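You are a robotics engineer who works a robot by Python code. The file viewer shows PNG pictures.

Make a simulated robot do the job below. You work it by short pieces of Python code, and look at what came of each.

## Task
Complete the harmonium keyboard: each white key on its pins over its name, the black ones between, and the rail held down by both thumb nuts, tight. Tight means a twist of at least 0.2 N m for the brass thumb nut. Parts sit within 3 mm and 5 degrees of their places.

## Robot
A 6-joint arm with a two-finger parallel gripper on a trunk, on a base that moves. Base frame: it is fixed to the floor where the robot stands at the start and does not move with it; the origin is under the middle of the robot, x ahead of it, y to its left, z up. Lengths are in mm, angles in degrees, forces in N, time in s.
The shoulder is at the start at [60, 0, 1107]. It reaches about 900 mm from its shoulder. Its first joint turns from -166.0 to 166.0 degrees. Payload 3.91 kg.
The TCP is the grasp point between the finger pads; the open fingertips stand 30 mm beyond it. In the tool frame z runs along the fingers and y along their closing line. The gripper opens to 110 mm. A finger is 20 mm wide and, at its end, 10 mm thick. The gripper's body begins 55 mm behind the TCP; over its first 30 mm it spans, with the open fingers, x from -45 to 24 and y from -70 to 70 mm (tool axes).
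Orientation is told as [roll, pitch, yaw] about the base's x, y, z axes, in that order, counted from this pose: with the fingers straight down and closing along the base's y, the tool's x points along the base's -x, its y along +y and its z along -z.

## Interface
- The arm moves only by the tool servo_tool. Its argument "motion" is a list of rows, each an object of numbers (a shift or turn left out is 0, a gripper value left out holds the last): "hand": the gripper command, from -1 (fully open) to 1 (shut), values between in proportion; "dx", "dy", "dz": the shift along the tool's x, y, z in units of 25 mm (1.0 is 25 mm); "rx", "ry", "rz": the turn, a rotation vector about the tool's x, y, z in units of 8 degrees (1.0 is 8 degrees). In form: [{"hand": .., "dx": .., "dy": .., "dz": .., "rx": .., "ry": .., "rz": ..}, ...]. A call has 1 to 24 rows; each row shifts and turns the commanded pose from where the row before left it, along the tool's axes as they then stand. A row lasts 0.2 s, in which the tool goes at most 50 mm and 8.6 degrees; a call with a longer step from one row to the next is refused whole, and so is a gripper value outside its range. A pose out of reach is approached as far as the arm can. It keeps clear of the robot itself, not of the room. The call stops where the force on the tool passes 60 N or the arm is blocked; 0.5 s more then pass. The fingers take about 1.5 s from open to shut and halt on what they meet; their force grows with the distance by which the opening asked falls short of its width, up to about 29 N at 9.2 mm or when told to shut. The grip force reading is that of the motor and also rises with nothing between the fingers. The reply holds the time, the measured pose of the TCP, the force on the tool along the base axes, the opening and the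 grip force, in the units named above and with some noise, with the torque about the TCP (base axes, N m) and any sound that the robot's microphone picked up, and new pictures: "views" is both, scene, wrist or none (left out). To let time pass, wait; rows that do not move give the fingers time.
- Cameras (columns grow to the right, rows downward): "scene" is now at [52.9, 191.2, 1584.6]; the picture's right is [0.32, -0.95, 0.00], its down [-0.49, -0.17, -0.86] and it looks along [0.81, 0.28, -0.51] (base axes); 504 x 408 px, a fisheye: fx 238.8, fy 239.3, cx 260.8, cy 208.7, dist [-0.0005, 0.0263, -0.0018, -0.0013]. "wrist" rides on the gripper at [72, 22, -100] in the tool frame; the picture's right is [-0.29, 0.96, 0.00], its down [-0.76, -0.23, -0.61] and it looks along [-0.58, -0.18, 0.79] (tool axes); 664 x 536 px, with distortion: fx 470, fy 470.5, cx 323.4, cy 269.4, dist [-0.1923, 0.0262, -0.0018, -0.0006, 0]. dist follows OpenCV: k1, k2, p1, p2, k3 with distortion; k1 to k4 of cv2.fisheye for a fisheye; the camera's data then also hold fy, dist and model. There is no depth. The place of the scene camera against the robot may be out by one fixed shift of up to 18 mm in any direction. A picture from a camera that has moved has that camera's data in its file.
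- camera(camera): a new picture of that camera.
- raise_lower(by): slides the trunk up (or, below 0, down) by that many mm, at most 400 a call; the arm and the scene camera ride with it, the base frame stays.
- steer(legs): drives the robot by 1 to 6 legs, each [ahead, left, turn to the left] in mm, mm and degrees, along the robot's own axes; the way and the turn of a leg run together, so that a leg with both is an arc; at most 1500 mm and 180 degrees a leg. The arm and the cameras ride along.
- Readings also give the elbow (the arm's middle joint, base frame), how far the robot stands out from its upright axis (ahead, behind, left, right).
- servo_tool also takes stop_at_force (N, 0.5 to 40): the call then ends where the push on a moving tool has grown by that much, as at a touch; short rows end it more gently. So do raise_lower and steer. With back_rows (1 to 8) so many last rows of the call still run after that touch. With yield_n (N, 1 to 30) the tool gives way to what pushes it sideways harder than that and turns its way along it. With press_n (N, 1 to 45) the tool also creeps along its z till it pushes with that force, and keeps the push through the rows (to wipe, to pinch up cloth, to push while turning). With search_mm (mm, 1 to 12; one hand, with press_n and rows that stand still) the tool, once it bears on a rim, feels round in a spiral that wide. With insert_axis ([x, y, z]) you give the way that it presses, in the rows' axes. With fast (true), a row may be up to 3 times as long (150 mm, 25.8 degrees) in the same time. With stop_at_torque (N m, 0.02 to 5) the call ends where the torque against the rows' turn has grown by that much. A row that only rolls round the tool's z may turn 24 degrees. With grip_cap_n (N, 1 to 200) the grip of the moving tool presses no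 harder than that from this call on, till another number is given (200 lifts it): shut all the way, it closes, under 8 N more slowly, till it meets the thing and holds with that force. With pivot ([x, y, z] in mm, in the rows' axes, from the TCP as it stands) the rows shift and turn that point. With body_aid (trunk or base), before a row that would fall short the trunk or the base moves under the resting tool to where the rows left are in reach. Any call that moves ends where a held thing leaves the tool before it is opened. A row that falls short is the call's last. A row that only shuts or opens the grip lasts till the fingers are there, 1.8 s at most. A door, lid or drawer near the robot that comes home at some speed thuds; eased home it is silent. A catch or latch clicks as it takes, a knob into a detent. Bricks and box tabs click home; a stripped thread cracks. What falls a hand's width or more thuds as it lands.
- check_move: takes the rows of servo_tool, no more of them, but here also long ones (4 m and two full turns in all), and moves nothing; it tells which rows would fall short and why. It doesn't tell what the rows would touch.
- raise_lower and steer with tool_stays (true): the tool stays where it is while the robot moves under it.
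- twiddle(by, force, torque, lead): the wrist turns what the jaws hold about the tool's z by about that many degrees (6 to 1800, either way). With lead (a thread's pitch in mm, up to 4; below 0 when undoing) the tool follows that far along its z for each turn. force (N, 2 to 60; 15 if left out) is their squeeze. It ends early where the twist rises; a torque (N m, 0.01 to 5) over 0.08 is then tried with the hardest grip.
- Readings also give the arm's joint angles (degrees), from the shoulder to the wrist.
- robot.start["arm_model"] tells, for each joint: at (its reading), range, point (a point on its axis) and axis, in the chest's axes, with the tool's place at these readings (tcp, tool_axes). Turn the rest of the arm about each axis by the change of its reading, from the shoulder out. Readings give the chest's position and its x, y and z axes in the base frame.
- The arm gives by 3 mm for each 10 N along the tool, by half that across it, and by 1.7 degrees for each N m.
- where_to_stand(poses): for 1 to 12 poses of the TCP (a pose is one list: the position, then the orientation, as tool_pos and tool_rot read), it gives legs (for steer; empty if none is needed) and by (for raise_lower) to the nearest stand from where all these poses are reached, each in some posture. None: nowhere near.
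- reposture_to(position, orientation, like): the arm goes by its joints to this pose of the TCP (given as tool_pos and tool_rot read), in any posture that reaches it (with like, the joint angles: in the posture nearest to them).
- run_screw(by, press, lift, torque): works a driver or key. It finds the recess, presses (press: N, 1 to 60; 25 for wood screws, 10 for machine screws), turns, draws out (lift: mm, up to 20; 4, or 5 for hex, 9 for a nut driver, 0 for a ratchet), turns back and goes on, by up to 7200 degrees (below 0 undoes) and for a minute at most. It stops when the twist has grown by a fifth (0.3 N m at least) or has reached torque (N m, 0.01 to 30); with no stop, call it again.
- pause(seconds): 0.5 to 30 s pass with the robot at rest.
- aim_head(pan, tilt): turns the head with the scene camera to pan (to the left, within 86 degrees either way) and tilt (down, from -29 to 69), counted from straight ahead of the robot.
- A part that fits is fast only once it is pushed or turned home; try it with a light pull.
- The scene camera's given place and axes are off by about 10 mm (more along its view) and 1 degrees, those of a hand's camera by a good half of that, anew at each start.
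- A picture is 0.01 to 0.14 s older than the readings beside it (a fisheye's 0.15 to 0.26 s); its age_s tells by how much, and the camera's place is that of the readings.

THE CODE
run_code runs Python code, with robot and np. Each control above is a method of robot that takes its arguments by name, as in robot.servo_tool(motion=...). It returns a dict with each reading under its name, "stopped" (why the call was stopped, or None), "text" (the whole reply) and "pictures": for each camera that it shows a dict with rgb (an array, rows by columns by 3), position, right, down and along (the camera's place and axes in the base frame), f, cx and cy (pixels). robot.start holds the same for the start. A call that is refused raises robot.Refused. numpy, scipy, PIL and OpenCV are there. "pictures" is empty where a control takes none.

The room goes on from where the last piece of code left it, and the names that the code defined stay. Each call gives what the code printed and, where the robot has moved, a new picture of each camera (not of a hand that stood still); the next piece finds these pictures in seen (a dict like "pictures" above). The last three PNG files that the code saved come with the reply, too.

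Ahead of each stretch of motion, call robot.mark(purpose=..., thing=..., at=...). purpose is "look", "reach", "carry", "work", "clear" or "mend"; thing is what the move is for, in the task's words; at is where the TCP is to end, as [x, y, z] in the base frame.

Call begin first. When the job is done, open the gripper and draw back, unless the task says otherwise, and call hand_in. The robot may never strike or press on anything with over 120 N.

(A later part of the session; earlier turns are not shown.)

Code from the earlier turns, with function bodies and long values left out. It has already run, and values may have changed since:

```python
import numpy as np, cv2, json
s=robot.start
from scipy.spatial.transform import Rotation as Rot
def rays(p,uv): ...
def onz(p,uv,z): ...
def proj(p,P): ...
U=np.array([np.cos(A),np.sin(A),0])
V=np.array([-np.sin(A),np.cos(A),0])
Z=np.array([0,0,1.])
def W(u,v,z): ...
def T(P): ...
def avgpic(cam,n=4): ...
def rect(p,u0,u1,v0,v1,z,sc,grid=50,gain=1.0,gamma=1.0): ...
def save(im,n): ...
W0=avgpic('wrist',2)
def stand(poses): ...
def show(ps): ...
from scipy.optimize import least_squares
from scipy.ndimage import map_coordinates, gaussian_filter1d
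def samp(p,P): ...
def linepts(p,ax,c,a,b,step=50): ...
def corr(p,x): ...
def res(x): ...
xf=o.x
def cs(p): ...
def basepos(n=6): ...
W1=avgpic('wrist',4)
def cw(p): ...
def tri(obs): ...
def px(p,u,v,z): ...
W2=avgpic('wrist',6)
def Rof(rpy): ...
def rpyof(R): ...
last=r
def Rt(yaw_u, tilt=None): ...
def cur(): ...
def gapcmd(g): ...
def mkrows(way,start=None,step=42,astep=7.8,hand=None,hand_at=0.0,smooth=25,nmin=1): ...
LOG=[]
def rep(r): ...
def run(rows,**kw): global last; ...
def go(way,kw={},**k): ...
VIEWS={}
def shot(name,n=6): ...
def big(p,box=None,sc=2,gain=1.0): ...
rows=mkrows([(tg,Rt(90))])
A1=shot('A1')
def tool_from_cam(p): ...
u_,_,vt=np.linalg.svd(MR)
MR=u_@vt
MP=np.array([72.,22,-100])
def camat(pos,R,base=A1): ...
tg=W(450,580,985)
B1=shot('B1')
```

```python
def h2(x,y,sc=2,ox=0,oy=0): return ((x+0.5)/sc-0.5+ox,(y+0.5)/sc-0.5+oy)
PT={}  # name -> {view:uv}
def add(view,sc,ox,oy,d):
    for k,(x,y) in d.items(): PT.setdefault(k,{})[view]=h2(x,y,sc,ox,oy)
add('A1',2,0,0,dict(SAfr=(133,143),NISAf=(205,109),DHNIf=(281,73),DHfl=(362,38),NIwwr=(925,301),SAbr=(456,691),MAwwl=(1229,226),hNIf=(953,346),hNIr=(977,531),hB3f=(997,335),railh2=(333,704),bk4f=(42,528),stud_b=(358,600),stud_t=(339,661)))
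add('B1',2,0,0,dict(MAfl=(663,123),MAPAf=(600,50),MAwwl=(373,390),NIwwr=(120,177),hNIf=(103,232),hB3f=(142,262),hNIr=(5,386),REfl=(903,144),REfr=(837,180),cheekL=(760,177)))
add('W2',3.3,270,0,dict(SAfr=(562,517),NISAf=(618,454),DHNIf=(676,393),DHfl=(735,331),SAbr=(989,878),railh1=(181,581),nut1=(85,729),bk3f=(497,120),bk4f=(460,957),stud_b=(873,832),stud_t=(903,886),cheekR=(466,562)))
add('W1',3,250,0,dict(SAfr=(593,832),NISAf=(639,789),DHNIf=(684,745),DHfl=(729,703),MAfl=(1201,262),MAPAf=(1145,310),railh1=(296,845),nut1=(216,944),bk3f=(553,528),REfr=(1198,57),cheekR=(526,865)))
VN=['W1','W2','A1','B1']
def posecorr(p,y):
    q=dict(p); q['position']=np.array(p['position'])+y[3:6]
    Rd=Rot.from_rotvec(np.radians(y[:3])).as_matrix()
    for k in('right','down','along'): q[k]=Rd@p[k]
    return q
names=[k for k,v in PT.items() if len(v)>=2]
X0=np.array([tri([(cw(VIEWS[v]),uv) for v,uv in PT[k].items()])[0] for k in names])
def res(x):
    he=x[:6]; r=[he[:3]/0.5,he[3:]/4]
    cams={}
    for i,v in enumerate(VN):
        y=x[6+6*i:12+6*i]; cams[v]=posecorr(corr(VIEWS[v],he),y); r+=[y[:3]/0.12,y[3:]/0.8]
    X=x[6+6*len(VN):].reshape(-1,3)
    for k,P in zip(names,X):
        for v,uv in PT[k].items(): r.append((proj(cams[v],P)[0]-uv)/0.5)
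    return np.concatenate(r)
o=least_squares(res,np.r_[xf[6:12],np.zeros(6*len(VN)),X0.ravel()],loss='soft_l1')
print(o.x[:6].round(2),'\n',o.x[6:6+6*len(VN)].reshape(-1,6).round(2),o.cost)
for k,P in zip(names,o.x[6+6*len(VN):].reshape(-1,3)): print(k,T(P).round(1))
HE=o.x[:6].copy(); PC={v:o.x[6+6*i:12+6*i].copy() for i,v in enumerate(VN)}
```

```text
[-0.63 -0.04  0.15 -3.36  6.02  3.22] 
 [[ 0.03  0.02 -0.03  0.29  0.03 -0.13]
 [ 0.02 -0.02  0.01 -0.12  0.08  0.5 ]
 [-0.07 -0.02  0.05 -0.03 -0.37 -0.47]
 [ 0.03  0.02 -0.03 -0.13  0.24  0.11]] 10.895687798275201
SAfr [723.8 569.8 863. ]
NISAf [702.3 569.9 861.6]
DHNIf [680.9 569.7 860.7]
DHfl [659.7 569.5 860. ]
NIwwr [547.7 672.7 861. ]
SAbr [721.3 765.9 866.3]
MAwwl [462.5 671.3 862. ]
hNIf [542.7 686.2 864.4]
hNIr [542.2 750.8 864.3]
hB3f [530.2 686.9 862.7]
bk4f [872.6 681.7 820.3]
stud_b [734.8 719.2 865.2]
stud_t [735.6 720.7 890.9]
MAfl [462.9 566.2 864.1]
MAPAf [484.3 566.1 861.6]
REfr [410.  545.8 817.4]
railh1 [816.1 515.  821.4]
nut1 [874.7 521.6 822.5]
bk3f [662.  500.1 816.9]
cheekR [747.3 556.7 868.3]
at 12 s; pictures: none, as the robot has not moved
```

```python
def crop(p,cx,cy,w,h,sc,gain=1.0,marks=None,gamma=1.0):
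    x0=int(round(cx-w/2)); y0=int(round(cy-h/2))
    M=np.array([[1/sc,0,x0],[0,1/sc,y0]])
    im=cv2.warpAffine(p['rgb'].astype(np.float32),M,(int(w*sc),int(h*sc)),flags=cv2.INTER_CUBIC|cv2.WARP_INVERSE_MAP)
    im=(255*(np.clip(im*gain,0,255)/255)**gamma).astype(np.uint8).copy()
    for x in range(int(np.ceil(x0/10)*10),x0+w,10):
        cv2.line(im,(int((x-x0)*sc),0),(int((x-x0)*sc),6),(0,255,255)); 
        if sc>=4 or x%20==0: cv2.putText(im,str(x),(int((x-x0)*sc)+2,16),0,0.38,(0,255,255),1)
    for y in range(int(np.ceil(y0/10)*10),y0+h,10):
        cv2.line(im,(0,int((y-y0)*sc)),(6,int((y-y0)*sc)),(0,255,255)); cv2.putText(im,str(y),(8,int((y-y0)*sc)+4),0,0.38,(0,255,255),1)
    if marks is not None:
        for m in np.atleast_2d(marks):
            cv2.circle(im,(int(round((m[0]-x0)*sc*16)),int(round((m[1]-y0)*sc*16))),24,(255,0,255),-1,cv2.LINE_AA,4)
    return im
def toolcam(he=None):
    p=dict(A1); p['position']=MP.copy(); p['right'],p['down'],p['along']=MR.T
    return corr(p,HE if he is None else he)
tips=np.array([[10,55,30],[-10,55,30],[10,-55,30],[-10,-55,30.]])
mk=proj(toolcam(),tips); print(mk.round(1),toolcam()['position'])
save(np.vstack([np.hstack([crop(p,535,135,80,90,8,g,mk),crop(p,170,235,80,90,8,g,mk)]) for p,g in((A1,1.3),(W2,1.3))]),'a.png')
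```

```text
[[505.1 108.7]
 [510.8 168.2]
 [163.6 203.2]
 [190.4 250.8]] [  66.51937009   16.83743834 -101.09565196]
at 12 s; pictures: a.png
```

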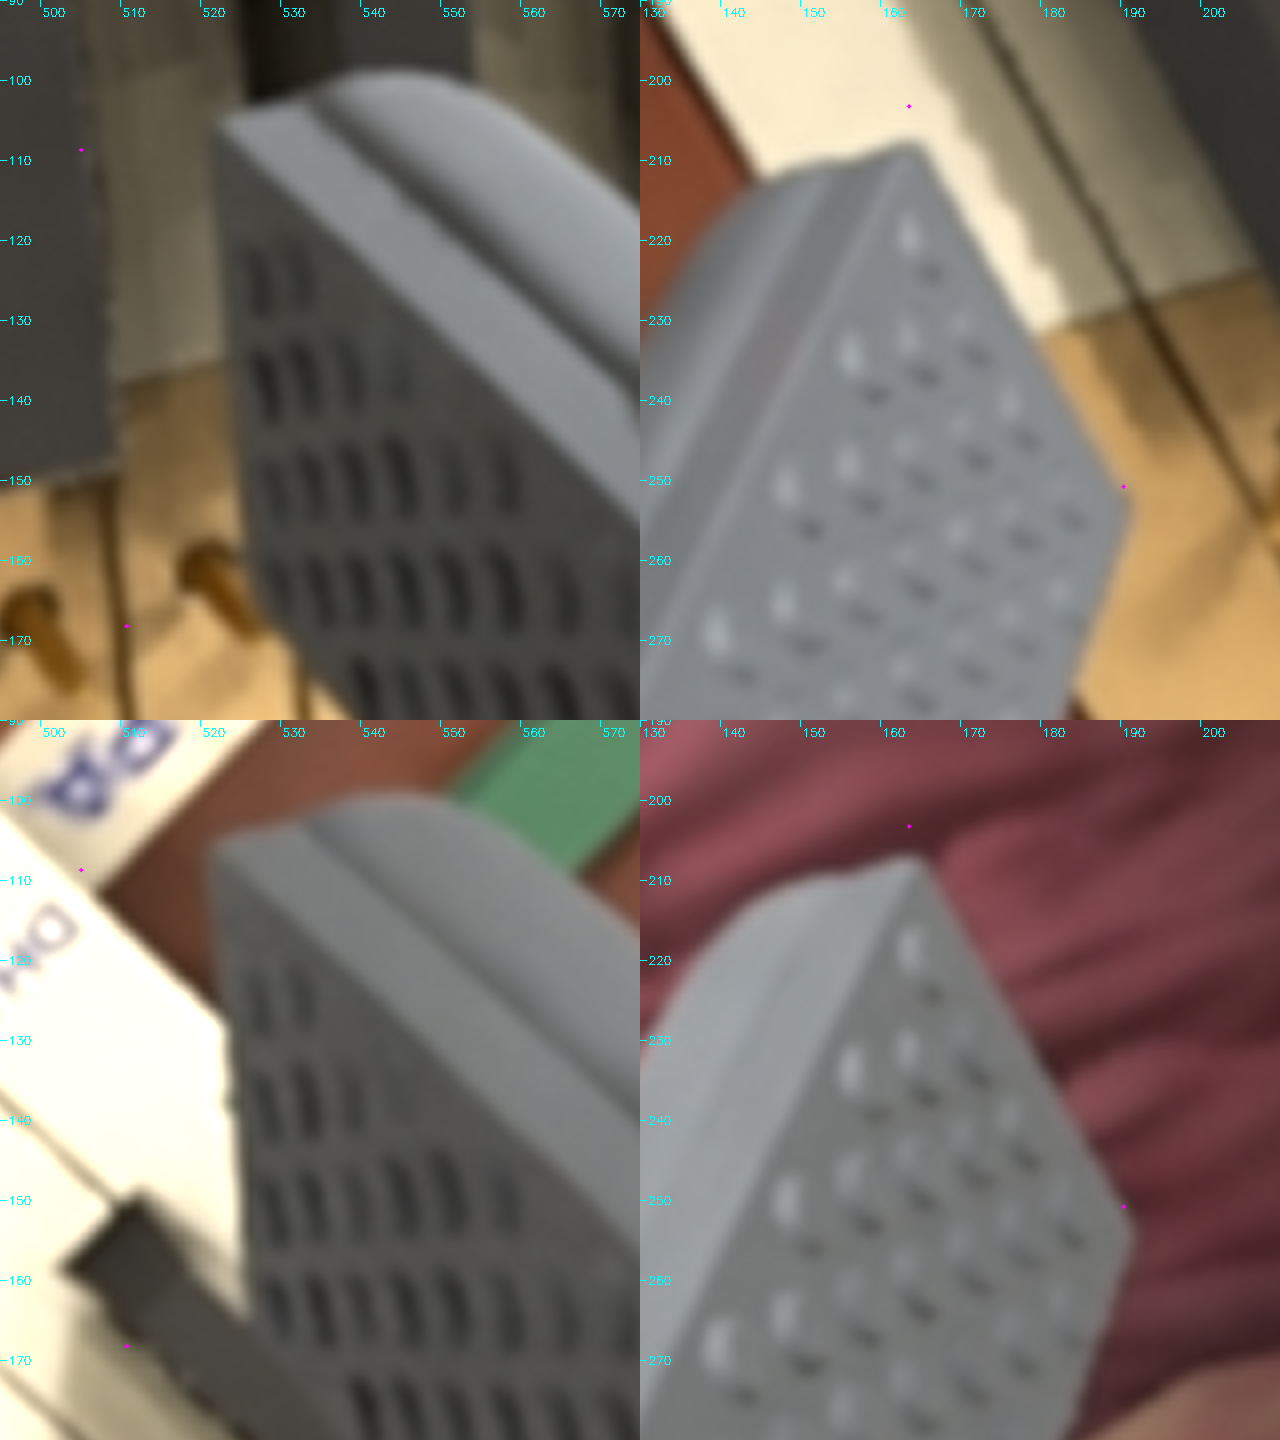

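```python
TIPS=np.array([[521.0,105.3],[526.0,165.0],[164.7,206.5],[191.8,254.3]])
def edgefit(p,a,b,n=12,hw=4,mode='grad',ch=None):
    a=np.array(a,float);b=np.array(b,float); d=(b-a)/np.linalg.norm(b-a); nn=np.array([-d[1],d[0]]); out=[]
    off=np.arange(-hw,hw+.01,0.1)
    for t in np.linspace(0,1,n):
        c=a+(b-a)*t
        pr=np.zeros((len(off),3))
        for s_ in(-2,-1,0,1,2):
            q=c+s_*d+off[:,None]*nn
            for k in range(3): pr[:,k]+=map_coordinates(p['rgb'][...,k],[q[:,1],q[:,0]],order=1)
        g=np.linalg.norm(gaussian_filter1d(pr,7,axis=0,order=1),axis=1); out.append(c+off[np.argmax(g)]*nn)
    return np.array(out)
E=[edgefit(A1,(528,112),(655,230)),edgefit(B1,(531,171),(598,262)),edgefit(W2,(160,214),(88,362),hw=3),edgefit(B1,(190,262),(155,368))]
im=big(A1,None,2).clip(0,255).astype(np.uint8).copy()
for e in E:
    for q in e: cv2.circle(im,(int(q[0]*2+1),int(q[1]*2+1)),2,(255,0,255),-1)
save(im,'a.png')
def fres(he,f):
    tc=toolcam(he); w,g,zt=f
    r=[((proj(tc,[[w,g,zt],[-w,g,zt],[w,-g,zt],[-w,-g,zt]])-TIPS)/0.5).ravel()]
    for e,(sx,sy) in zip(E,[(1,1),(-1,1),(1,-1),(-1,-1)]):
        d=rays(tc,e); n=np.cross([0,0,1],np.array([sx*w,sy*g,0])-tc['position']); n/=np.linalg.norm(n)
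        r.append(d@n*470/1.0)
    return np.concatenate(r)
def res2(x):
    f=x[-3:]
    return np.r_[res(x[:-3]),fres(x[:6],f),(f-[10,55,30])/[0.5,2,1.0]]
o2=least_squares(res2,np.r_[o.x,10,55,30],loss='soft_l1')
print(o2.x[:6].round(2),o2.x[-3:].round(2),'\n',o2.x[6:6+6*len(VN)].reshape(-1,6).round(2),o2.cost)
print(fres(o2.x[:6],o2.x[-3:]).round(1))
for k,P in zip(names,o2.x[6+6*len(VN):-3].reshape(-1,3)): print(k,T(P).round(1))
print(toolcam(o2.x[:6])['position'])
```

```text
[-0.22  0.21  0.76 -6.95  6.42  6.85] [ 9.87 56.13 29.96] 
 [[-0.01  0.04 -0.02  0.02 -0.13 -0.24]
 [-0.08 -0.01 -0.01  0.26 -0.11 -0.03]
 [-0.04 -0.05  0.07 -0.39  0.   -0.34]
 [ 0.1  -0.   -0.05  0.08  0.25  0.84]] 25.585405046489626
[ 0.1 -0.5  0.3  0.1  0.6  0.1  1.   0.3 -0.2 -0.3 -0.2 -0.2 -0.2 -0.1
 -0.1 -0.1 -0.1 -0.5 -1.4 -8.1  0.   0.   0.1  0.1  0.3  0.3  0.3  0.4
  0.3  0.5  0.4  0.5  0.  -0.1 -0.2 -0.2 -0.3 -0.4 -0.4 -0.3 -0.5 -0.5
 -0.5 -0.3  0.2  0.2  0.1  0.1  0.   0.   0.3  0.2 -0.1  0.  -0.   0. ]
SAfr [726.  570.  857.1]
NISAf [704.4 570.2 855.9]
DHNIf [682.8 570.  855.3]
DHfl [661.4 570.  854.8]
NIwwr [549.1 674.8 856.8]
SAbr [724.7 767.9 859.7]
MAwwl [463.8 673.1 859.8]
hNIf [544.1 688.5 860. ]
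hNIr [543.9 753.5 859.4]
hB3f [531.5 689.1 858.6]
bk4f [876.  681.8 812.2]
stud_b [738.  720.5 858.8]
stud_t [739.1 722.2 884.5]
MAfl [463.1 568.8 859.9]
MAPAf [484.7 568.6 857.1]
REfr [409.8 548.  814.3]
railh1 [817.8 514.1 814.5]
nut1 [876.7 520.4 814.9]
bk3f [662.7 500.  811.9]
cheekR [749.4 556.3 862.5]
[ 65.14800938  12.66463291 -98.46182057]
at 12 s; pictures: a.png
```

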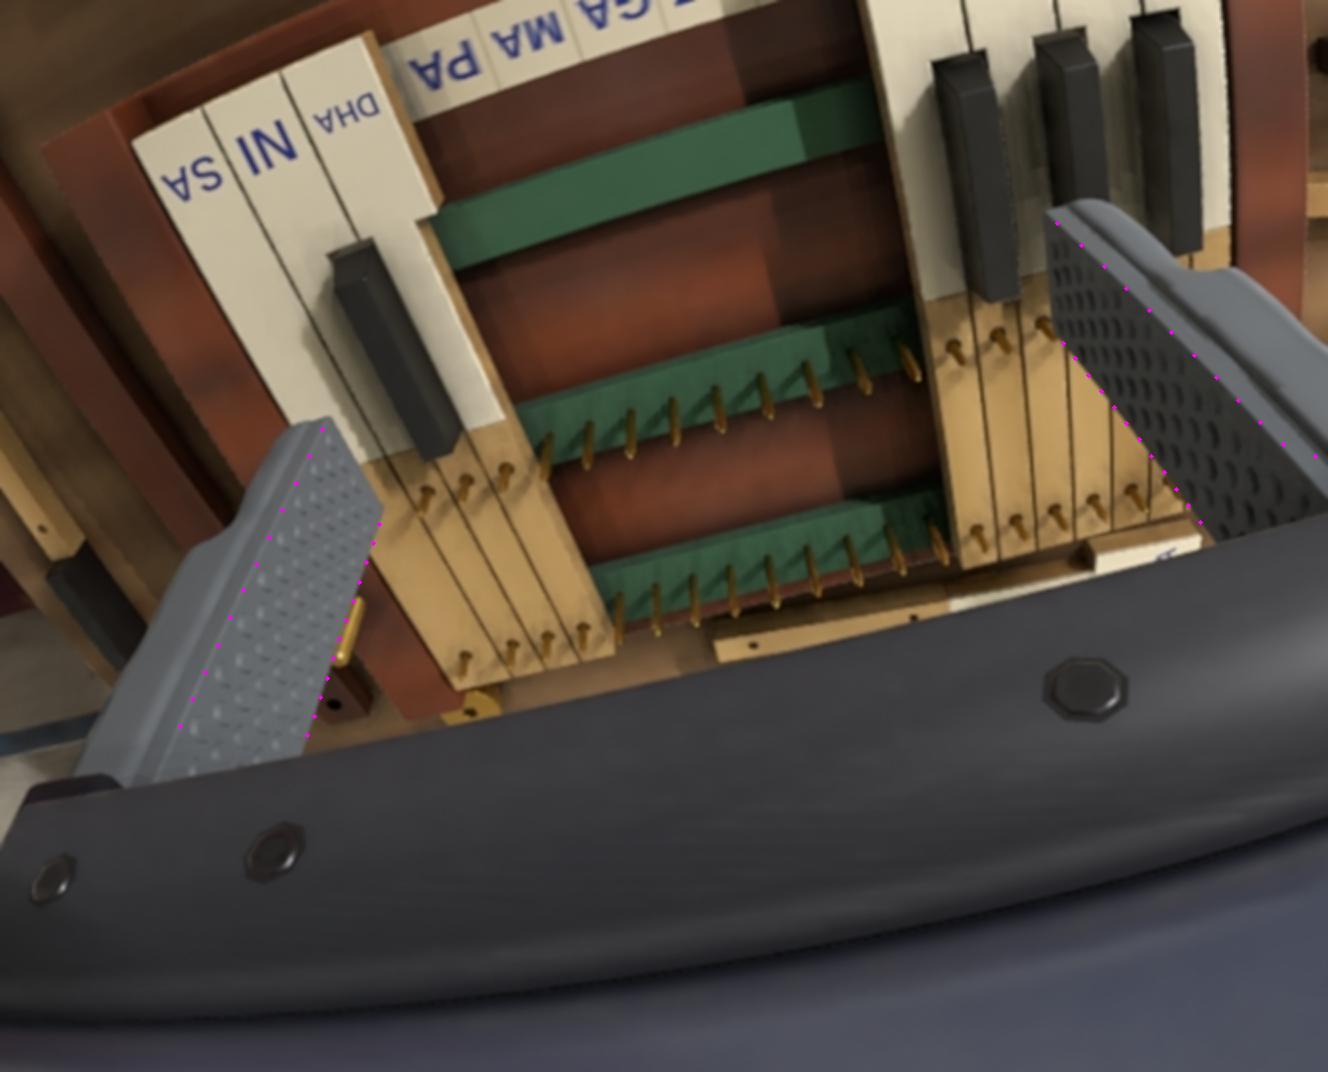

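```python
HE=o2.x[:6].copy(); FING=o2.x[-3:].copy(); PC={v:o2.x[6+6*i:12+6*i].copy() for i,v in enumerate(VN)}
def cam(v):
    p=corr(VIEWS[v],HE)
    return posecorr(p,PC[v]) if v in PC else p
def hole(p,uv,r=4.0):
    # centroid of a dark spot
    g=p['rgb'][...,:2].mean(2).astype(float); c=np.array(uv,float)
    yy,xx=np.mgrid[0:g.shape[0],0:g.shape[1]]
    x0,y0=int(c[0]),int(c[1]); R_=int(r+8); sl=(slice(max(y0-R_,0),y0+R_+1),slice(max(x0-R_,0),x0+R_+1))
    g=g[sl];xx=xx[sl];yy=yy[sl]
    for i in range(8):
        d=np.hypot(xx-c[0],yy-c[1]); bg=np.median(g[(d>r)&(d<r+1.5)]); mn=np.percentile(g[d<r],5)
        w=np.clip((bg-g)/(bg-mn+1e-6)-0.25,0,0.6)*(d<r)
        c=np.array([(w*xx).sum(),(w*yy).sum()])/max(w.sum(),1e-9)
    return c,np.sqrt(((g<(bg+mn)/2)&(d<r)).sum()/np.pi)
hf=hole(B1,h2(1016,455))[0]; hr=hole(B1,h2(1070,573),3)[0]
Pf,Pr=onz(cam('B1'),[hf,hr],813); print(T(Pf),T(Pr),np.linalg.norm(Pf-Pr))
def yawof(Pf,Pr): d=T(Pr-Pf); return np.degrees(np.arctan2(d[1],d[0]))
y=yawof(Pf,Pr); print(y)
def cur():
    p=np.array(last['tool_pos'],float);R=Rof(last['tool_rot'])
    return p,R
def est(v):
    # tool pose from the (refined) camera pose of a view
    p=VIEWS[v]
    return tool_from_cam(posecorr(p,PC[v]) if v in PC else p)
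tg=(Pf+Pr)/2; tg[2]=885
robot.mark(purpose="reach",thing="white key RE",at=[tg[0],tg[1],836])
go([(tg,Rt(y))],start=est('B1'),hand=gapcmd(40))
B2=shot('B2'); save(big(B2),'a.png'); a,b=est('B2'); print(T(tg),T(a),rpyof(b))
```

```text
[289.97000106 555.19544757 813.        ] [225.95124547 564.56229394 813.        ] 64.7003777261305
171.67588481617497
t 13.6 uvz [256.9 559.2 887. ] rpy [0.1, 0.0, 145.4] yaw_u 171.4 F(uvz) [0.3 0.3 1.2] Tq [-0.01  0.   -0.01] gap 40.0 grip 0.0 J [-51.8, 41.0, 0.0, 110.6, 0.1, 28.4, -65.6] stop None
   ["joints allow a turn about the tool's z of: [230.0, -100.0]"]
B2 cam in tool [ 72.69  20.49 -98.56]
[257.96062326 559.87887076 885.        ] [257.6065318  560.30187428 885.58316396] [ 2.35699929e-01 -5.79075160e-02  1.45453120e+02]
at 14 s; pictures: scene, wrist, a.png
```

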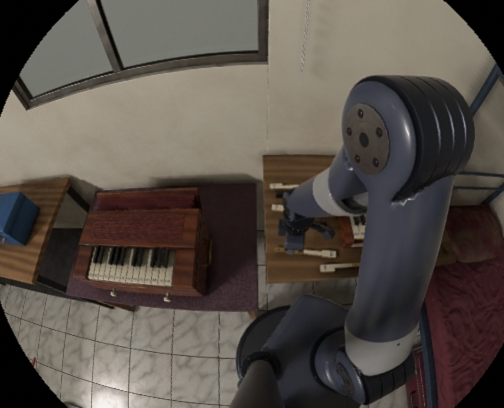

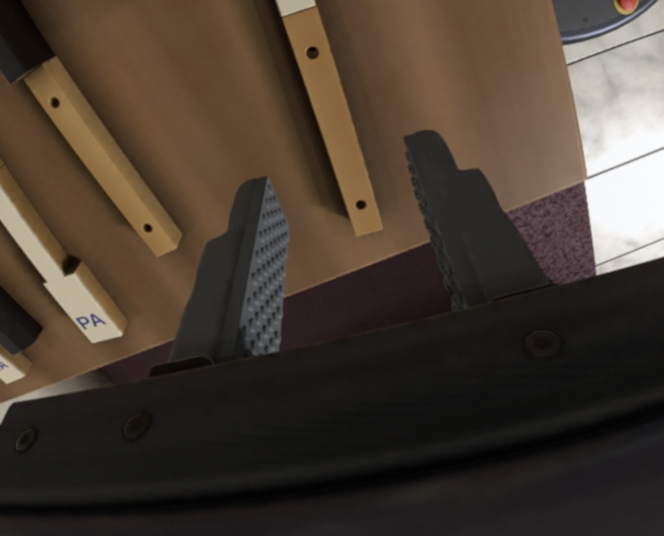

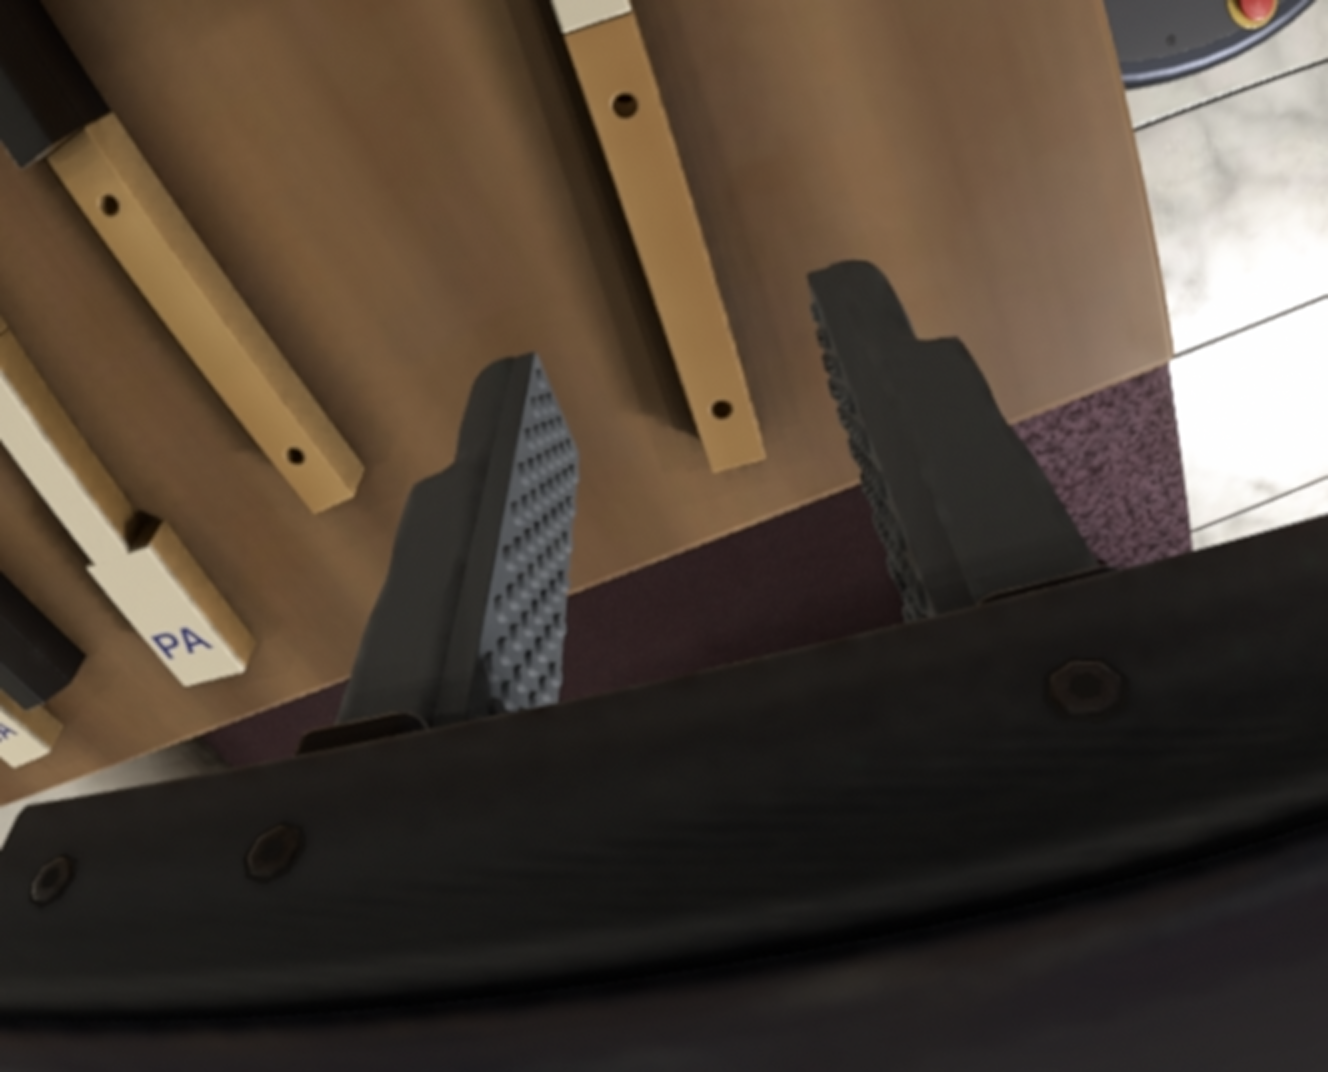

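```python
def addh(view,d,sc=2):
    for k,(x,y,r) in d.items():
        c,rad=hole(VIEWS[view],h2(x,y,sc),r); PT.setdefault(k,{})[view]=tuple(c); print(k,c.round(2),round(rad,2))
addh('B1',dict(REhf=(1016,455,4.5),REhr=(1070,573,3.5),bk2f=(747,548,4.5),PAhf=(624,611,4),PAhr=(518,496,4.5),bk1r=(446,642,4)))
addh('B2',dict(REhf=(625,105,8),REhr=(722,409,6.5),bk2f=(110,205,6.5),bk2r=(296,456,6)))
VN=['W1','W2','A1','B1','B2']
TIPS40=np.array([h2(808,274),h2(535,353),h2(579,455)])
def BA(verbose=True):
    global HE,FING,PC,XP
    names=[k for k,v in PT.items() if len([u for u in v if u in VN])>=2]
    X0=np.array([tri([(cam(v),uv) for v,uv in PT[k].items() if v in VN])[0] for k in names])
    nv=len(VN)
    def res(x):
        he=x[:6]; f=x[6:9]; r=[he[:3]/0.5,he[3:]/5,fres(he,f),(f-[10,55,30])/[0.5,2,1.0]]
        w,g,zt=f; g2=g-35
        r.append(((proj(toolcam(he),[[w,g2,zt],[w,-g2,zt],[-w,-g2,zt]])-TIPS40)/0.7).ravel())
        cams={}
        for i,v in enumerate(VN):
            y=x[9+6*i:15+6*i]; cams[v]=posecorr(corr(VIEWS[v],he),y); r+=[y[:3]/0.12,y[3:]/0.8]
        X=x[9+6*nv:].reshape(-1,3)
        for k,P in zip(names,X):
            for v,uv in PT[k].items():
                if v in cams: r.append((proj(cams[v],P)[0]-uv)/0.5)
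        return np.concatenate(r)
    o=least_squares(res,np.r_[HE,FING,np.concatenate([PC.get(v,np.zeros(6)) for v in VN]),X0.ravel()],loss='soft_l1')
    HE=o.x[:6].copy(); FING=o.x[6:9].copy()
    for i,v in enumerate(VN): PC[v]=o.x[9+6*i:15+6*i].copy()
    XP=dict(zip(names,o.x[9+6*nv:].reshape(-1,3)))
    if verbose:
        print(HE.round(2),FING.round(2),o.cost,toolcam()['position'].round(1)); print({v:PC[v].round(2).tolist() for v in VN})
        print({k:T(P).round(1).tolist() for k,P in XP.items()})
BA()
Pf,Pr=XP['REhf'],XP['REhr']; print(np.linalg.norm(Pf-Pr),yawof(Pf,Pr),T((Pf+Pr)/2),T(est('B2')[0]))
```

```text
REhf [507.9  227.33] 2.39
REhr [534.91 286.3 ] 2.11
bk2f [373.04 273.86] 2.46
PAhf [311.85 305.2 ] 2.19
PAhr [259.04 248.11] 2.52
bk1r [222.71 320.48] 1.95
REhf [312.16  52.27] 5.84
REhr [360.52 204.34] 4.58
bk2f [ 54.74 102.35] 4.51
bk2r [147.49 227.64] 3.99
[-0.2   0.23  0.76 -6.96  6.32  7.56] [ 9.8  55.87 29.96] 27.229053605847337 [ 64.8  12.6 -97.8]
{'W1': [-0.01, 0.04, -0.01, -0.04, -0.12, -0.18], 'W2': [-0.07, -0.01, -0.01, 0.23, -0.08, -0.02], 'A1': [-0.03, -0.04, 0.07, -0.43, 0.09, -0.32], 'B1': [0.12, -0.01, -0.06, 0.21, 0.28, 0.95], 'B2': [-0.02, 0.0, -0.0, -0.0, -0.15, -0.12]}
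{'SAfr': [726.0, 570.3, 856.2], 'NISAf': [704.4, 570.6, 855.1], 'DHNIf': [682.8, 570.4, 854.4], 'DHfl': [661.4, 570.4, 854.0], 'NIwwr': [549.0, 675.1, 856.2], 'SAbr': [724.7, 768.4, 858.8], 'MAwwl': [463.7, 673.5, 859.1], 'hNIf': [544.0, 688.8, 859.4], 'hNIr': [543.8, 753.9, 858.8], 'hB3f': [531.4, 689.4, 858.0], 'bk4f': [876.0, 682.2, 811.3], 'stud_b': [738.0, 721.0, 857.9], 'stud_t': [739.1, 722.7, 883.6], 'MAfl': [462.9, 569.1, 859.1], 'MAPAf': [484.5, 568.9, 856.3], 'REfr': [409.6, 548.3, 813.5], 'railh1': [817.8, 514.5, 813.5], 'nut1': [876.8, 520.8, 813.9], 'bk3f': [662.7, 500.3, 811.0], 'cheekR': [749.5, 556.7, 861.6], 'REhf': [288.1, 555.6, 810.3], 'REhr': [223.6, 565.1, 810.3], 'bk2f': [320.1, 652.8, 809.8]}
65.25356373439715 171.67615250893022 [255.85231418 560.36556179 810.31487047] [257.68045769 560.14166999 885.45269558]
at 14 s; pictures: none, as the robot has not moved
```

```python
def height(p,uv_top,ztop,uv_bot):
    P=onz(p,uv_top,ztop)[0]
    zs=np.arange(ztop-40,ztop+40,0.05); q=proj(p,np.c_[np.tile(P[:2],(len(zs),1)),zs]); e=np.linalg.norm(q-np.array(uv_bot),axis=1)
    return zs[e.argmin()],e.min()
print(height(cam('B2'),h2(353,497),810.3,h2(364,466)),height(cam('B2'),h2(245,672),810.3,h2(254,643)))
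ZK=810.3
tg=(Pf+Pr)/2; tg[2]=ZK-7+30; y=yawof(Pf,Pr)
robot.mark(purpose="reach",thing="white key RE",at=tg.tolist())
rows=mkrows([(tg,Rt(y))],start=est('B2'),step=20,hand=gapcmd(30))
run(rows+[{},{'hand':1}])
G1=shot('G1'); save(big(G1,(200,0,520,330),4),'a.png'); a,b=est('G1'); print(T(tg),T(a),rpyof(b))
```

```text
(np.float64(797.699999999975), np.float64(0.7562119662246028)) (np.float64(799.3999999999735), np.float64(1.4510330702279015))
t 15.5 uvz [255.6 560.2 831.5] rpy [0.0, 0.2, 146.1] yaw_u 172.1 F(uvz) [-0.1 -0.3 -0.1] Tq [-0.01  0.02 -0.02] gap 10.9 grip 29.7 J [-52.2, 50.2, 0.0, 109.4, -0.5, 20.5, -65.1] stop None
   ['mean force: [0.04, 0.05, -0.14]', "joints allow a turn about the tool's z of: [240.0, -100.0]"]
G1 cam in tool [  73.55   22.86 -101.24]
[255.85231418 560.36556179 833.3       ] [256.78850267 559.21222535 832.89614193] [9.18428521e-02 5.47230939e-02 1.45959375e+02]
at 16 s; pictures: scene, wrist, a.png
```

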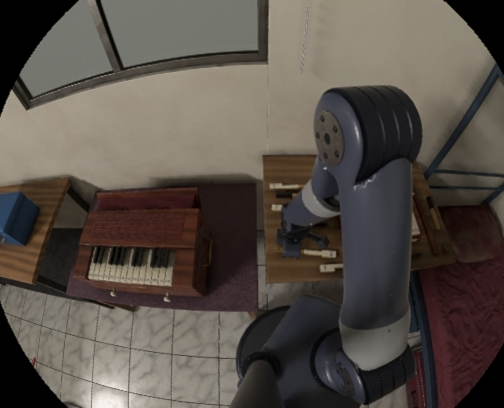

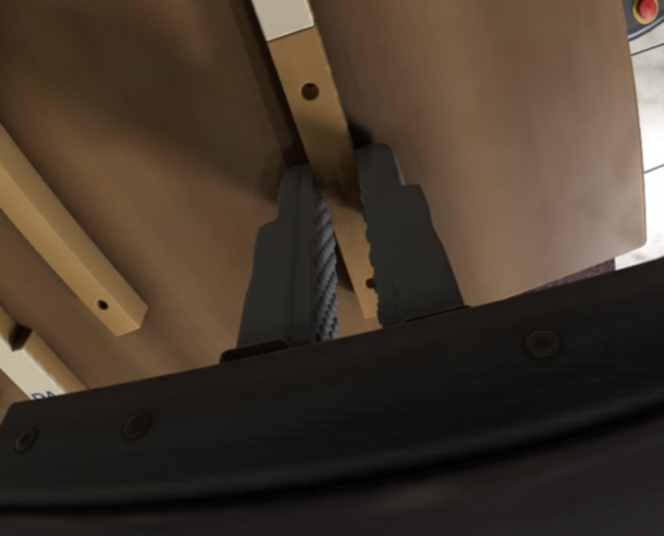

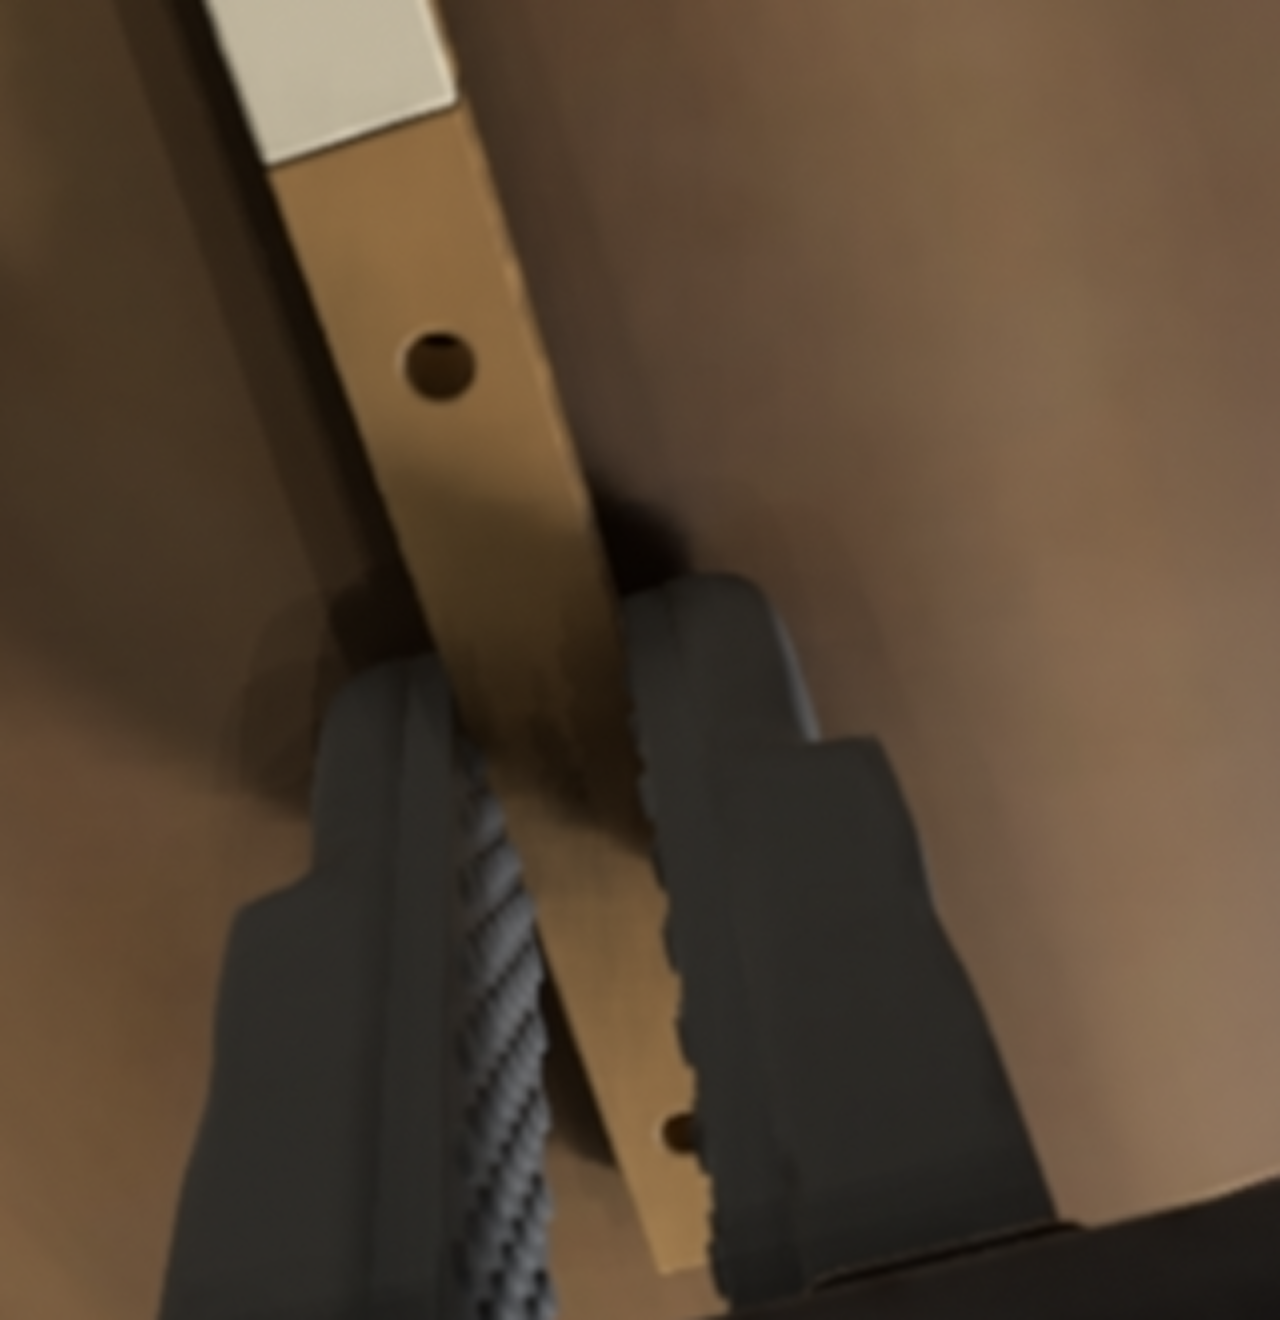

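```python
tc=toolcam()
def circfit(p,c,r,ang=(0,360),hw=3):
    pts=[]
    g=p['rgb'][...,:2].mean(2)
    for a in np.radians(np.arange(ang[0],ang[1],10)):
        rs=np.arange(r-hw,r+hw,0.1); d=np.array([np.cos(a),np.sin(a)]); q=np.array(c)+rs[:,None]*d
        pr=gaussian_filter1d(map_coordinates(g,[q[:,1],q[:,0]],order=3),4,order=1); pts.append(q[np.argmax(pr)])
    return np.array(pts)
def circ_on(tc,pts,z,r0=None):
    P=onz(tc,pts,z)[:,:2]
    f=(lambda x:np.linalg.norm(P-x[:2],axis=1)-x[2]) if r0 is None else (lambda x:np.r_[np.linalg.norm(P-x[:2],axis=1)-r0,x[2]-r0])
    o=least_squares(f,np.r_[P.mean(0),2],loss='soft_l1',f_scale=0.05); return o.x
pf=circfit(G1,(309.7,91.3),8.7); pr=circfit(G1,(370.2,283),5.2,(80,280),2)
for z in (22,23,24):
    a=circ_on(tc,pf,z); b=circ_on(tc,pr,z,a[2])
    le=onz(tc,edgefit(G1,(269,45),(305,152)),z); re=onz(tc,edgefit(G1,(317,30),(352,140)),z); le2=onz(tc,edgefit(G1,(338,245),(363,312),hw=3),z); ww=onz(tc,edgefit(G1,(272,38.5),(308,27)),z-0.5)
    print(z,a.round(2),b.round(2),np.linalg.norm(a[:2]-b[:2]).round(2),'L',le[:,1].mean().round(2),le2[:,1].mean().round(2),'R',re[:,1].mean().round(2),'ww',ww[:,0].mean().round(2),'back',onz(tc,[h2(680,1271,4,200,0)],z).round(2))
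save(rect(cam('A1'),450,750,660,790,857.5,4.5,grid=10),'a.png')
save(rect(cam('B1'),450,620,560,790,857.5,4.5,grid=10),'b.png')
```

```text
22 [32.09 -0.09  2.23] [-33.62  -0.12   2.23] 65.72 L -6.36 -6.42 R 6.5 ww 47.5 back [[-48.65  -4.51  22.  ]]
23 [31.82 -0.2   2.25] [-34.44  -0.22   2.25] 66.26 L -6.52 -6.58 R 6.45 ww 47.35 back [[-49.6   -4.66  23.  ]]
24 [31.55 -0.3   2.27] [-35.26  -0.33   2.27] 66.81 L -6.67 -6.74 R 6.4 ww 47.21 back [[-50.55  -4.8   24.  ]]
at 16 s; pictures: a.png, b.png
```

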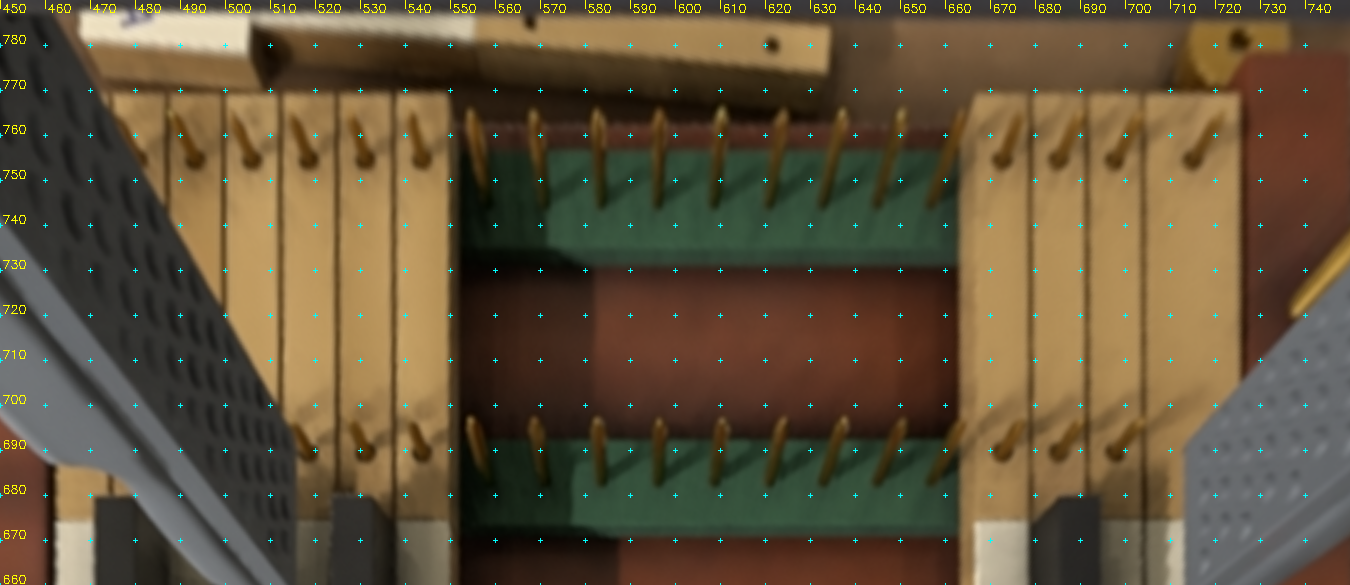

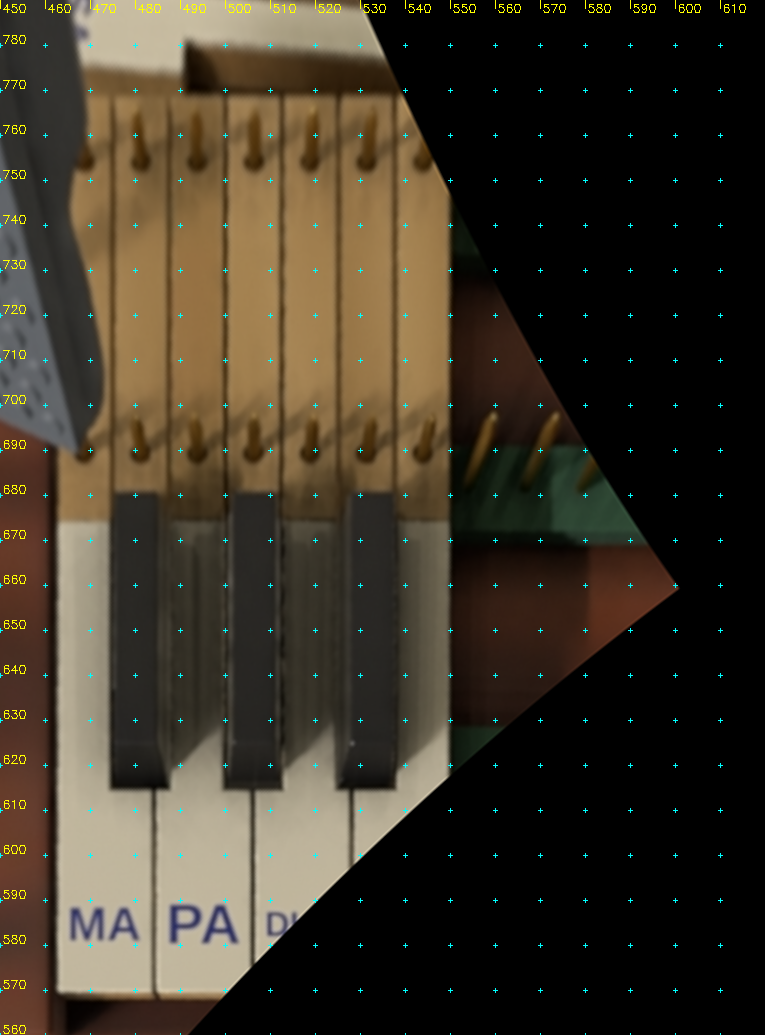

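```python
# keyboard frame: a along the row (0 = left seam), b from key front to back, c = height over key tops
KB=np.array([462.3,569.0,857.5,0.0])
SL=['MA0','b0','PA0','b1','DHA0','b2','NI0','SA','Db','RE','Eb','GA','MA','Gb','PA','Ab','DHA','b3','NI','SA2']
wd=[88/7]*7+[13.2]*5+[88/7]*7+[22]
ED=np.r_[0,np.cumsum(wd)]; CA=dict(zip(SL,(ED[:-1]+ED[1:])/2))
placed=set(SL[:7]+SL[16:])
BLK=['b0','b1','b2','Db','Eb','Gb','Ab','b3']
def K2W(P,kb=None):
    kb=KB if kb is None else kb; P=np.atleast_2d(np.array(P,float)); d=np.radians(kb[3]); c,s_=np.cos(d),np.sin(d)
    a=P[:,0]-132; b=P[:,1]-150
    return (kb[0]+132+c*a-s_*b)[:,None]*U+(kb[1]+150+s_*a+c*b)[:,None]*V+(kb[2]+P[:,2])[:,None]*Z
def W2K(P,kb=None):
    kb=KB if kb is None else kb; Q=T(np.atleast_2d(P)); d=np.radians(kb[3]); c,s_=np.cos(d),np.sin(d)
    x=Q[:,0]-kb[0]-132; y=Q[:,1]-kb[1]-150
    return np.c_[c*x+s_*y+132,-s_*x+c*y+150,Q[:,2]-kb[2]]
def hitbox(o,P,lo,hi):
    d=P-o; d=np.where(np.abs(d)<1e-9,1e-9,d); t0=(np.array(lo)-o)/d; t1=(np.array(hi)-o)/d
    a=np.minimum(t0,t1).max(1); b=np.maximum(t0,t1).min(1)
    return (a<b)&(a<0.995)&(b>0)
def visible(v,Pk,pl,held=None):
    p=cam(v); Pw=K2W(Pk); q=proj(p,Pw)
    ok=(q[:,0]>8)&(q[:,0]<655)&(q[:,1]>8)&(q[:,1]<np.interp(q[:,0],[0,150,330,470,664],[402,378,343,307,257])-10)
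    tp,tR=est(v); Pt=(Pw-tp)@tR; o=toolcam()['position']; g=VIEWS[v].get('gap',110)/2+0.5
    for sg in(1,-1):
        for (t,z0,z1,w) in((12,12,31,12),(17,-20,14,13),(24,-60,-20,14)):
            ys=sorted([sg*(g-1.5),sg*(g+t)]); ok&=~hitbox(o,Pt,[-w,ys[0],z0],[w,ys[1],z1])
    if held is not None: ok&=~hitbox(o,Pt,*held)
    ok_=W2K(p['position'])[0]
    for i,n in enumerate(SL):
        if n in pl:
            ok&=~hitbox(ok_,Pk,[ED[i]-0.5,50,-13],[ED[i+1]+0.5,200,-0.5])
            if n in BLK: ok&=~hitbox(ok_,Pk,[ED[i]-1.5,44,0.1],[ED[i+1]+1.5,107,13])
    return ok
def features(pl):
    F=[]  # kind, point, direction, tag
    for i in range(len(SL)-1):
        if SL[i] in pl and SL[i+1] in pl:
            for b in (110,136,144,152,160,168,176): F.append(('dark',(ED[i+1],b,-0.1),(0,1,0),'seam'))
    for i,n in enumerate(SL):
        if n in pl:
            if n not in BLK: F.append(('step',(CA[n],105,0.2),(1,0,0),'ww'))
            F.append(('back',(CA[n],200,0),(1,0,0),'back'))
        for b in (120,185):
            for c in ((4,8) if n in pl else (-9,-5,-1,4,8)): F.append(('pin',(CA[n],b,c),(0,0,1),'pin'))
    for a in (22,44,66,220,242):
        for b in (6,14,22,30,38): F.append(('dark',(a,b,0.2),(0,1,0),'fseam'))
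    for a in (6,16,28,38,50,60,72,82,204,214,226,236,248,258): F.append(('step',(a,0,0.3),(1,0,0),'front'))
    return F
def measure(v,hw=1.8):
    P=VIEWS[v]; pl=P['placed']; F=features(pl); p=cam(v); img=P['rgb']
    gray=img.mean(2); bf=img[...,2]/(img.sum(2)+6)
    Pk=np.array([f[1] for f in F],float); vis=visible(v,Pk,pl,P.get('held')); out=[]
    for f,ok in zip(F,vis):
        if not ok: continue
        X=np.array(f[1],float); D=np.array(f[2],float); Xw=K2W(X)[0]
        q=proj(p,Xw)[0]; q2=proj(p,K2W(X+D))[0]; d=q2-q; sc=470/np.dot(Xw-p['position'],p['along'])
        L=np.linalg.norm(d)
        if L<0.15*sc: continue
        d/=L; n=np.array([-d[1],d[0]])
        ext=(hw+(2.5 if f[0]=='pin' else 0.8))*sc+2; off=np.arange(-ext,ext,0.1)
        ss=np.linspace(-1.5,1.5,5)*L
        def prof(im):
            qq=q+off[:,None,None]*n+ss[None,:,None]*d
            return map_coordinates(im,[qq[...,1],qq[...,0]],order=1).mean(1)
        m=np.abs(off)<hw*sc
        if f[0]=='dark':
            pr=prof(gray); g=gaussian_filter1d(pr,8,order=2)*100/pr.mean(); k=np.argmax(np.where(m,g,-9)); good=g[k]>0.03
        elif f[0] in('step','back'):
            pr=prof(img[...,2] if f[0]=='step' else img[...,1]); g=np.abs(gaussian_filter1d(pr,7,order=1))*10/pr.mean(); k=np.argmax(np.where(m,g,-9)); good=g[k]>0.08
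        else:
            pr=prof(bf); gr=gaussian_filter1d(pr,6,order=1)*10; w=int(round(1.4*sc*10))
            lft=-np.roll(gr,w); rgt=np.roll(gr,-w); g=np.minimum(lft,rgt)+0.5*(lft+rgt); k=np.argmax(np.where(m,g,-9)); good=min(lft[k],rgt[k])>0.008
        if good and abs(off[k])<hw*sc-0.2: out.append((X,q+off[k]*n,n,f[3],D))
    return out
for v in VN: VIEWS[v]['placed']=set(placed)
TAGS=['ww','back','front']; TB=np.zeros(3)
def lres(p,M,kb,tb):
    X=np.array([m[0] for m in M]); X=X.copy()
    tg=np.array([m[3] for m in M])
    for t,b in zip(TAGS,tb): X[tg==t,1]+=b
    return ((proj(p,K2W(X,kb))-np.array([m[1] for m in M]))*np.array([m[2] for m in M])).sum(1)
KV=['W1','W2','A1','B1']
def BA2(verbose=True):
    global HE,FING,PC,XP,KB,TB,MS
    MS={v:measure(v) for v in KV}
    skip=['SAfr','NISAf','DHNIf','DHfl','NIwwr','SAbr','MAwwl','hNIf','hNIr','hB3f','MAfl','MAPAf','cheekR']
    names=[k for k,v in PT.items() if len([u for u in v if u in VN])>=2 and k not in skip]
    X0=np.array([tri([(cam(v),uv) for v,uv in PT[k].items() if v in VN])[0] for k in names]); nv=len(VN)
    def res(x):
        he=x[:6]; f=x[6:9]; kb=x[9:13]; tb=x[13:16]; r=[he[:3]/0.5,he[3:]/5,fres(he,f),(f-[10,55,30])/[0.5,2,1.0],tb/0.3]
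        w,g,zt=f; g2=g-35
        r.append(((proj(toolcam(he),[[w,g2,zt],[w,-g2,zt],[-w,-g2,zt]])-TIPS40)/0.7).ravel())
        cams={}
        for i,v in enumerate(VN):
            y=x[16+6*i:22+6*i]; cams[v]=posecorr(corr(VIEWS[v],he),y); r+=[y[:3]/0.12,y[3:]/0.8]
            if v in KV: r.append(lres(cams[v],MS[v],kb,tb)/0.5)
        X=x[16+6*nv:].reshape(-1,3)
        for k,P in zip(names,X):
            for v,uv in PT[k].items():
                if v in cams: r.append((proj(cams[v],P)[0]-uv)/0.5)
        return np.concatenate(r)
    o=least_squares(res,np.r_[HE,FING,KB,TB,np.concatenate([PC.get(v,np.zeros(6)) for v in VN]),X0.ravel()],loss='soft_l1',x_scale='jac')
    HE=o.x[:6].copy(); FING=o.x[6:9].copy(); KB=o.x[9:13].copy(); TB=o.x[13:16].copy()
    for i,v in enumerate(VN): PC[v]=o.x[16+6*i:22+6*i].copy()
    XP=dict(zip(names,o.x[16+6*nv:].reshape(-1,3)))
    if verbose:
        print('HE',HE.round(2),FING.round(2),'cost',round(o.cost),toolcam()['position'].round(1),'KB',KB.round(2),TB.round(2)); print({v:PC[v].round(2).tolist() for v in VN})
        print({k:T(P).round(1).tolist() for k,P in XP.items()})
        for v in KV: e=lres(cam(v),MS[v],KB,TB); print(v,len(e),np.median(np.abs(e)).round(2))
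BA2(False); BA2()
def overlay(v,box=None,sc=2,M=None,extra=None,gain=1.0):
    box=box or (0,0,664,420); im=big(VIEWS[v],box,sc,gain).clip(0,255).astype(np.uint8).copy()
    def dot(q,c): cv2.circle(im,(int(round(((q[0]-box[0]+.5)*sc-.5)*16)),int(round(((q[1]-box[1]+.5)*sc-.5)*16))),22,c,-1,cv2.LINE_AA,4)
    for m in (M or []): dot(m[1],(0,255,255)); dot(proj(cam(v),K2W(m[0]))[0],(255,0,255))
    if extra is not None:
        for q in extra: dot(q,(0,255,0))
    return im
save(overlay('A1',(160,0,620,360),3,MS['A1'],proj(cam('A1'),K2W([(CA[n],b,c) for n in SL[7:16] for b in(120,185) for c in (-13,13)]))),'a.png')
```

```text
HE [-0.12  0.18  0.75 -6.85  6.52  7.45] [ 9.8  55.9  29.97] cost 134 [ 64.7  12.6 -98. ] KB [ 4.6263e+02  5.6940e+02  8.5699e+02 -7.0000e-02] [-0.25 -0.32 -0.36]
{'W1': [0.0, 0.04, -0.02, -0.09, 0.34, -0.29], 'W2': [-0.08, -0.01, 0.06, 0.12, -0.68, 0.52], 'A1': [-0.11, -0.07, -0.04, -0.39, 0.42, -0.67], 'B1': [0.09, 0.0, -0.01, 0.4, 0.26, 0.97], 'B2': [-0.04, 0.01, -0.0, -0.04, -0.48, -0.28]}
{'bk4f': [875.2, 680.8, 812.4], 'stud_b': [737.6, 719.5, 859.0], 'stud_t': [738.7, 721.3, 884.5], 'REfr': [410.0, 548.0, 813.8], 'railh1': [817.5, 513.9, 813.7], 'nut1': [876.6, 520.3, 813.8], 'bk3f': [662.3, 499.3, 812.1], 'REhf': [288.3, 555.3, 809.8], 'REhr': [223.5, 564.8, 809.5], 'bk2f': [320.5, 652.6, 809.5]}
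W1 26 0.07
W2 45 0.24
A1 183 0.17
B1 82 0.11
at 16 s; pictures: a.png
```

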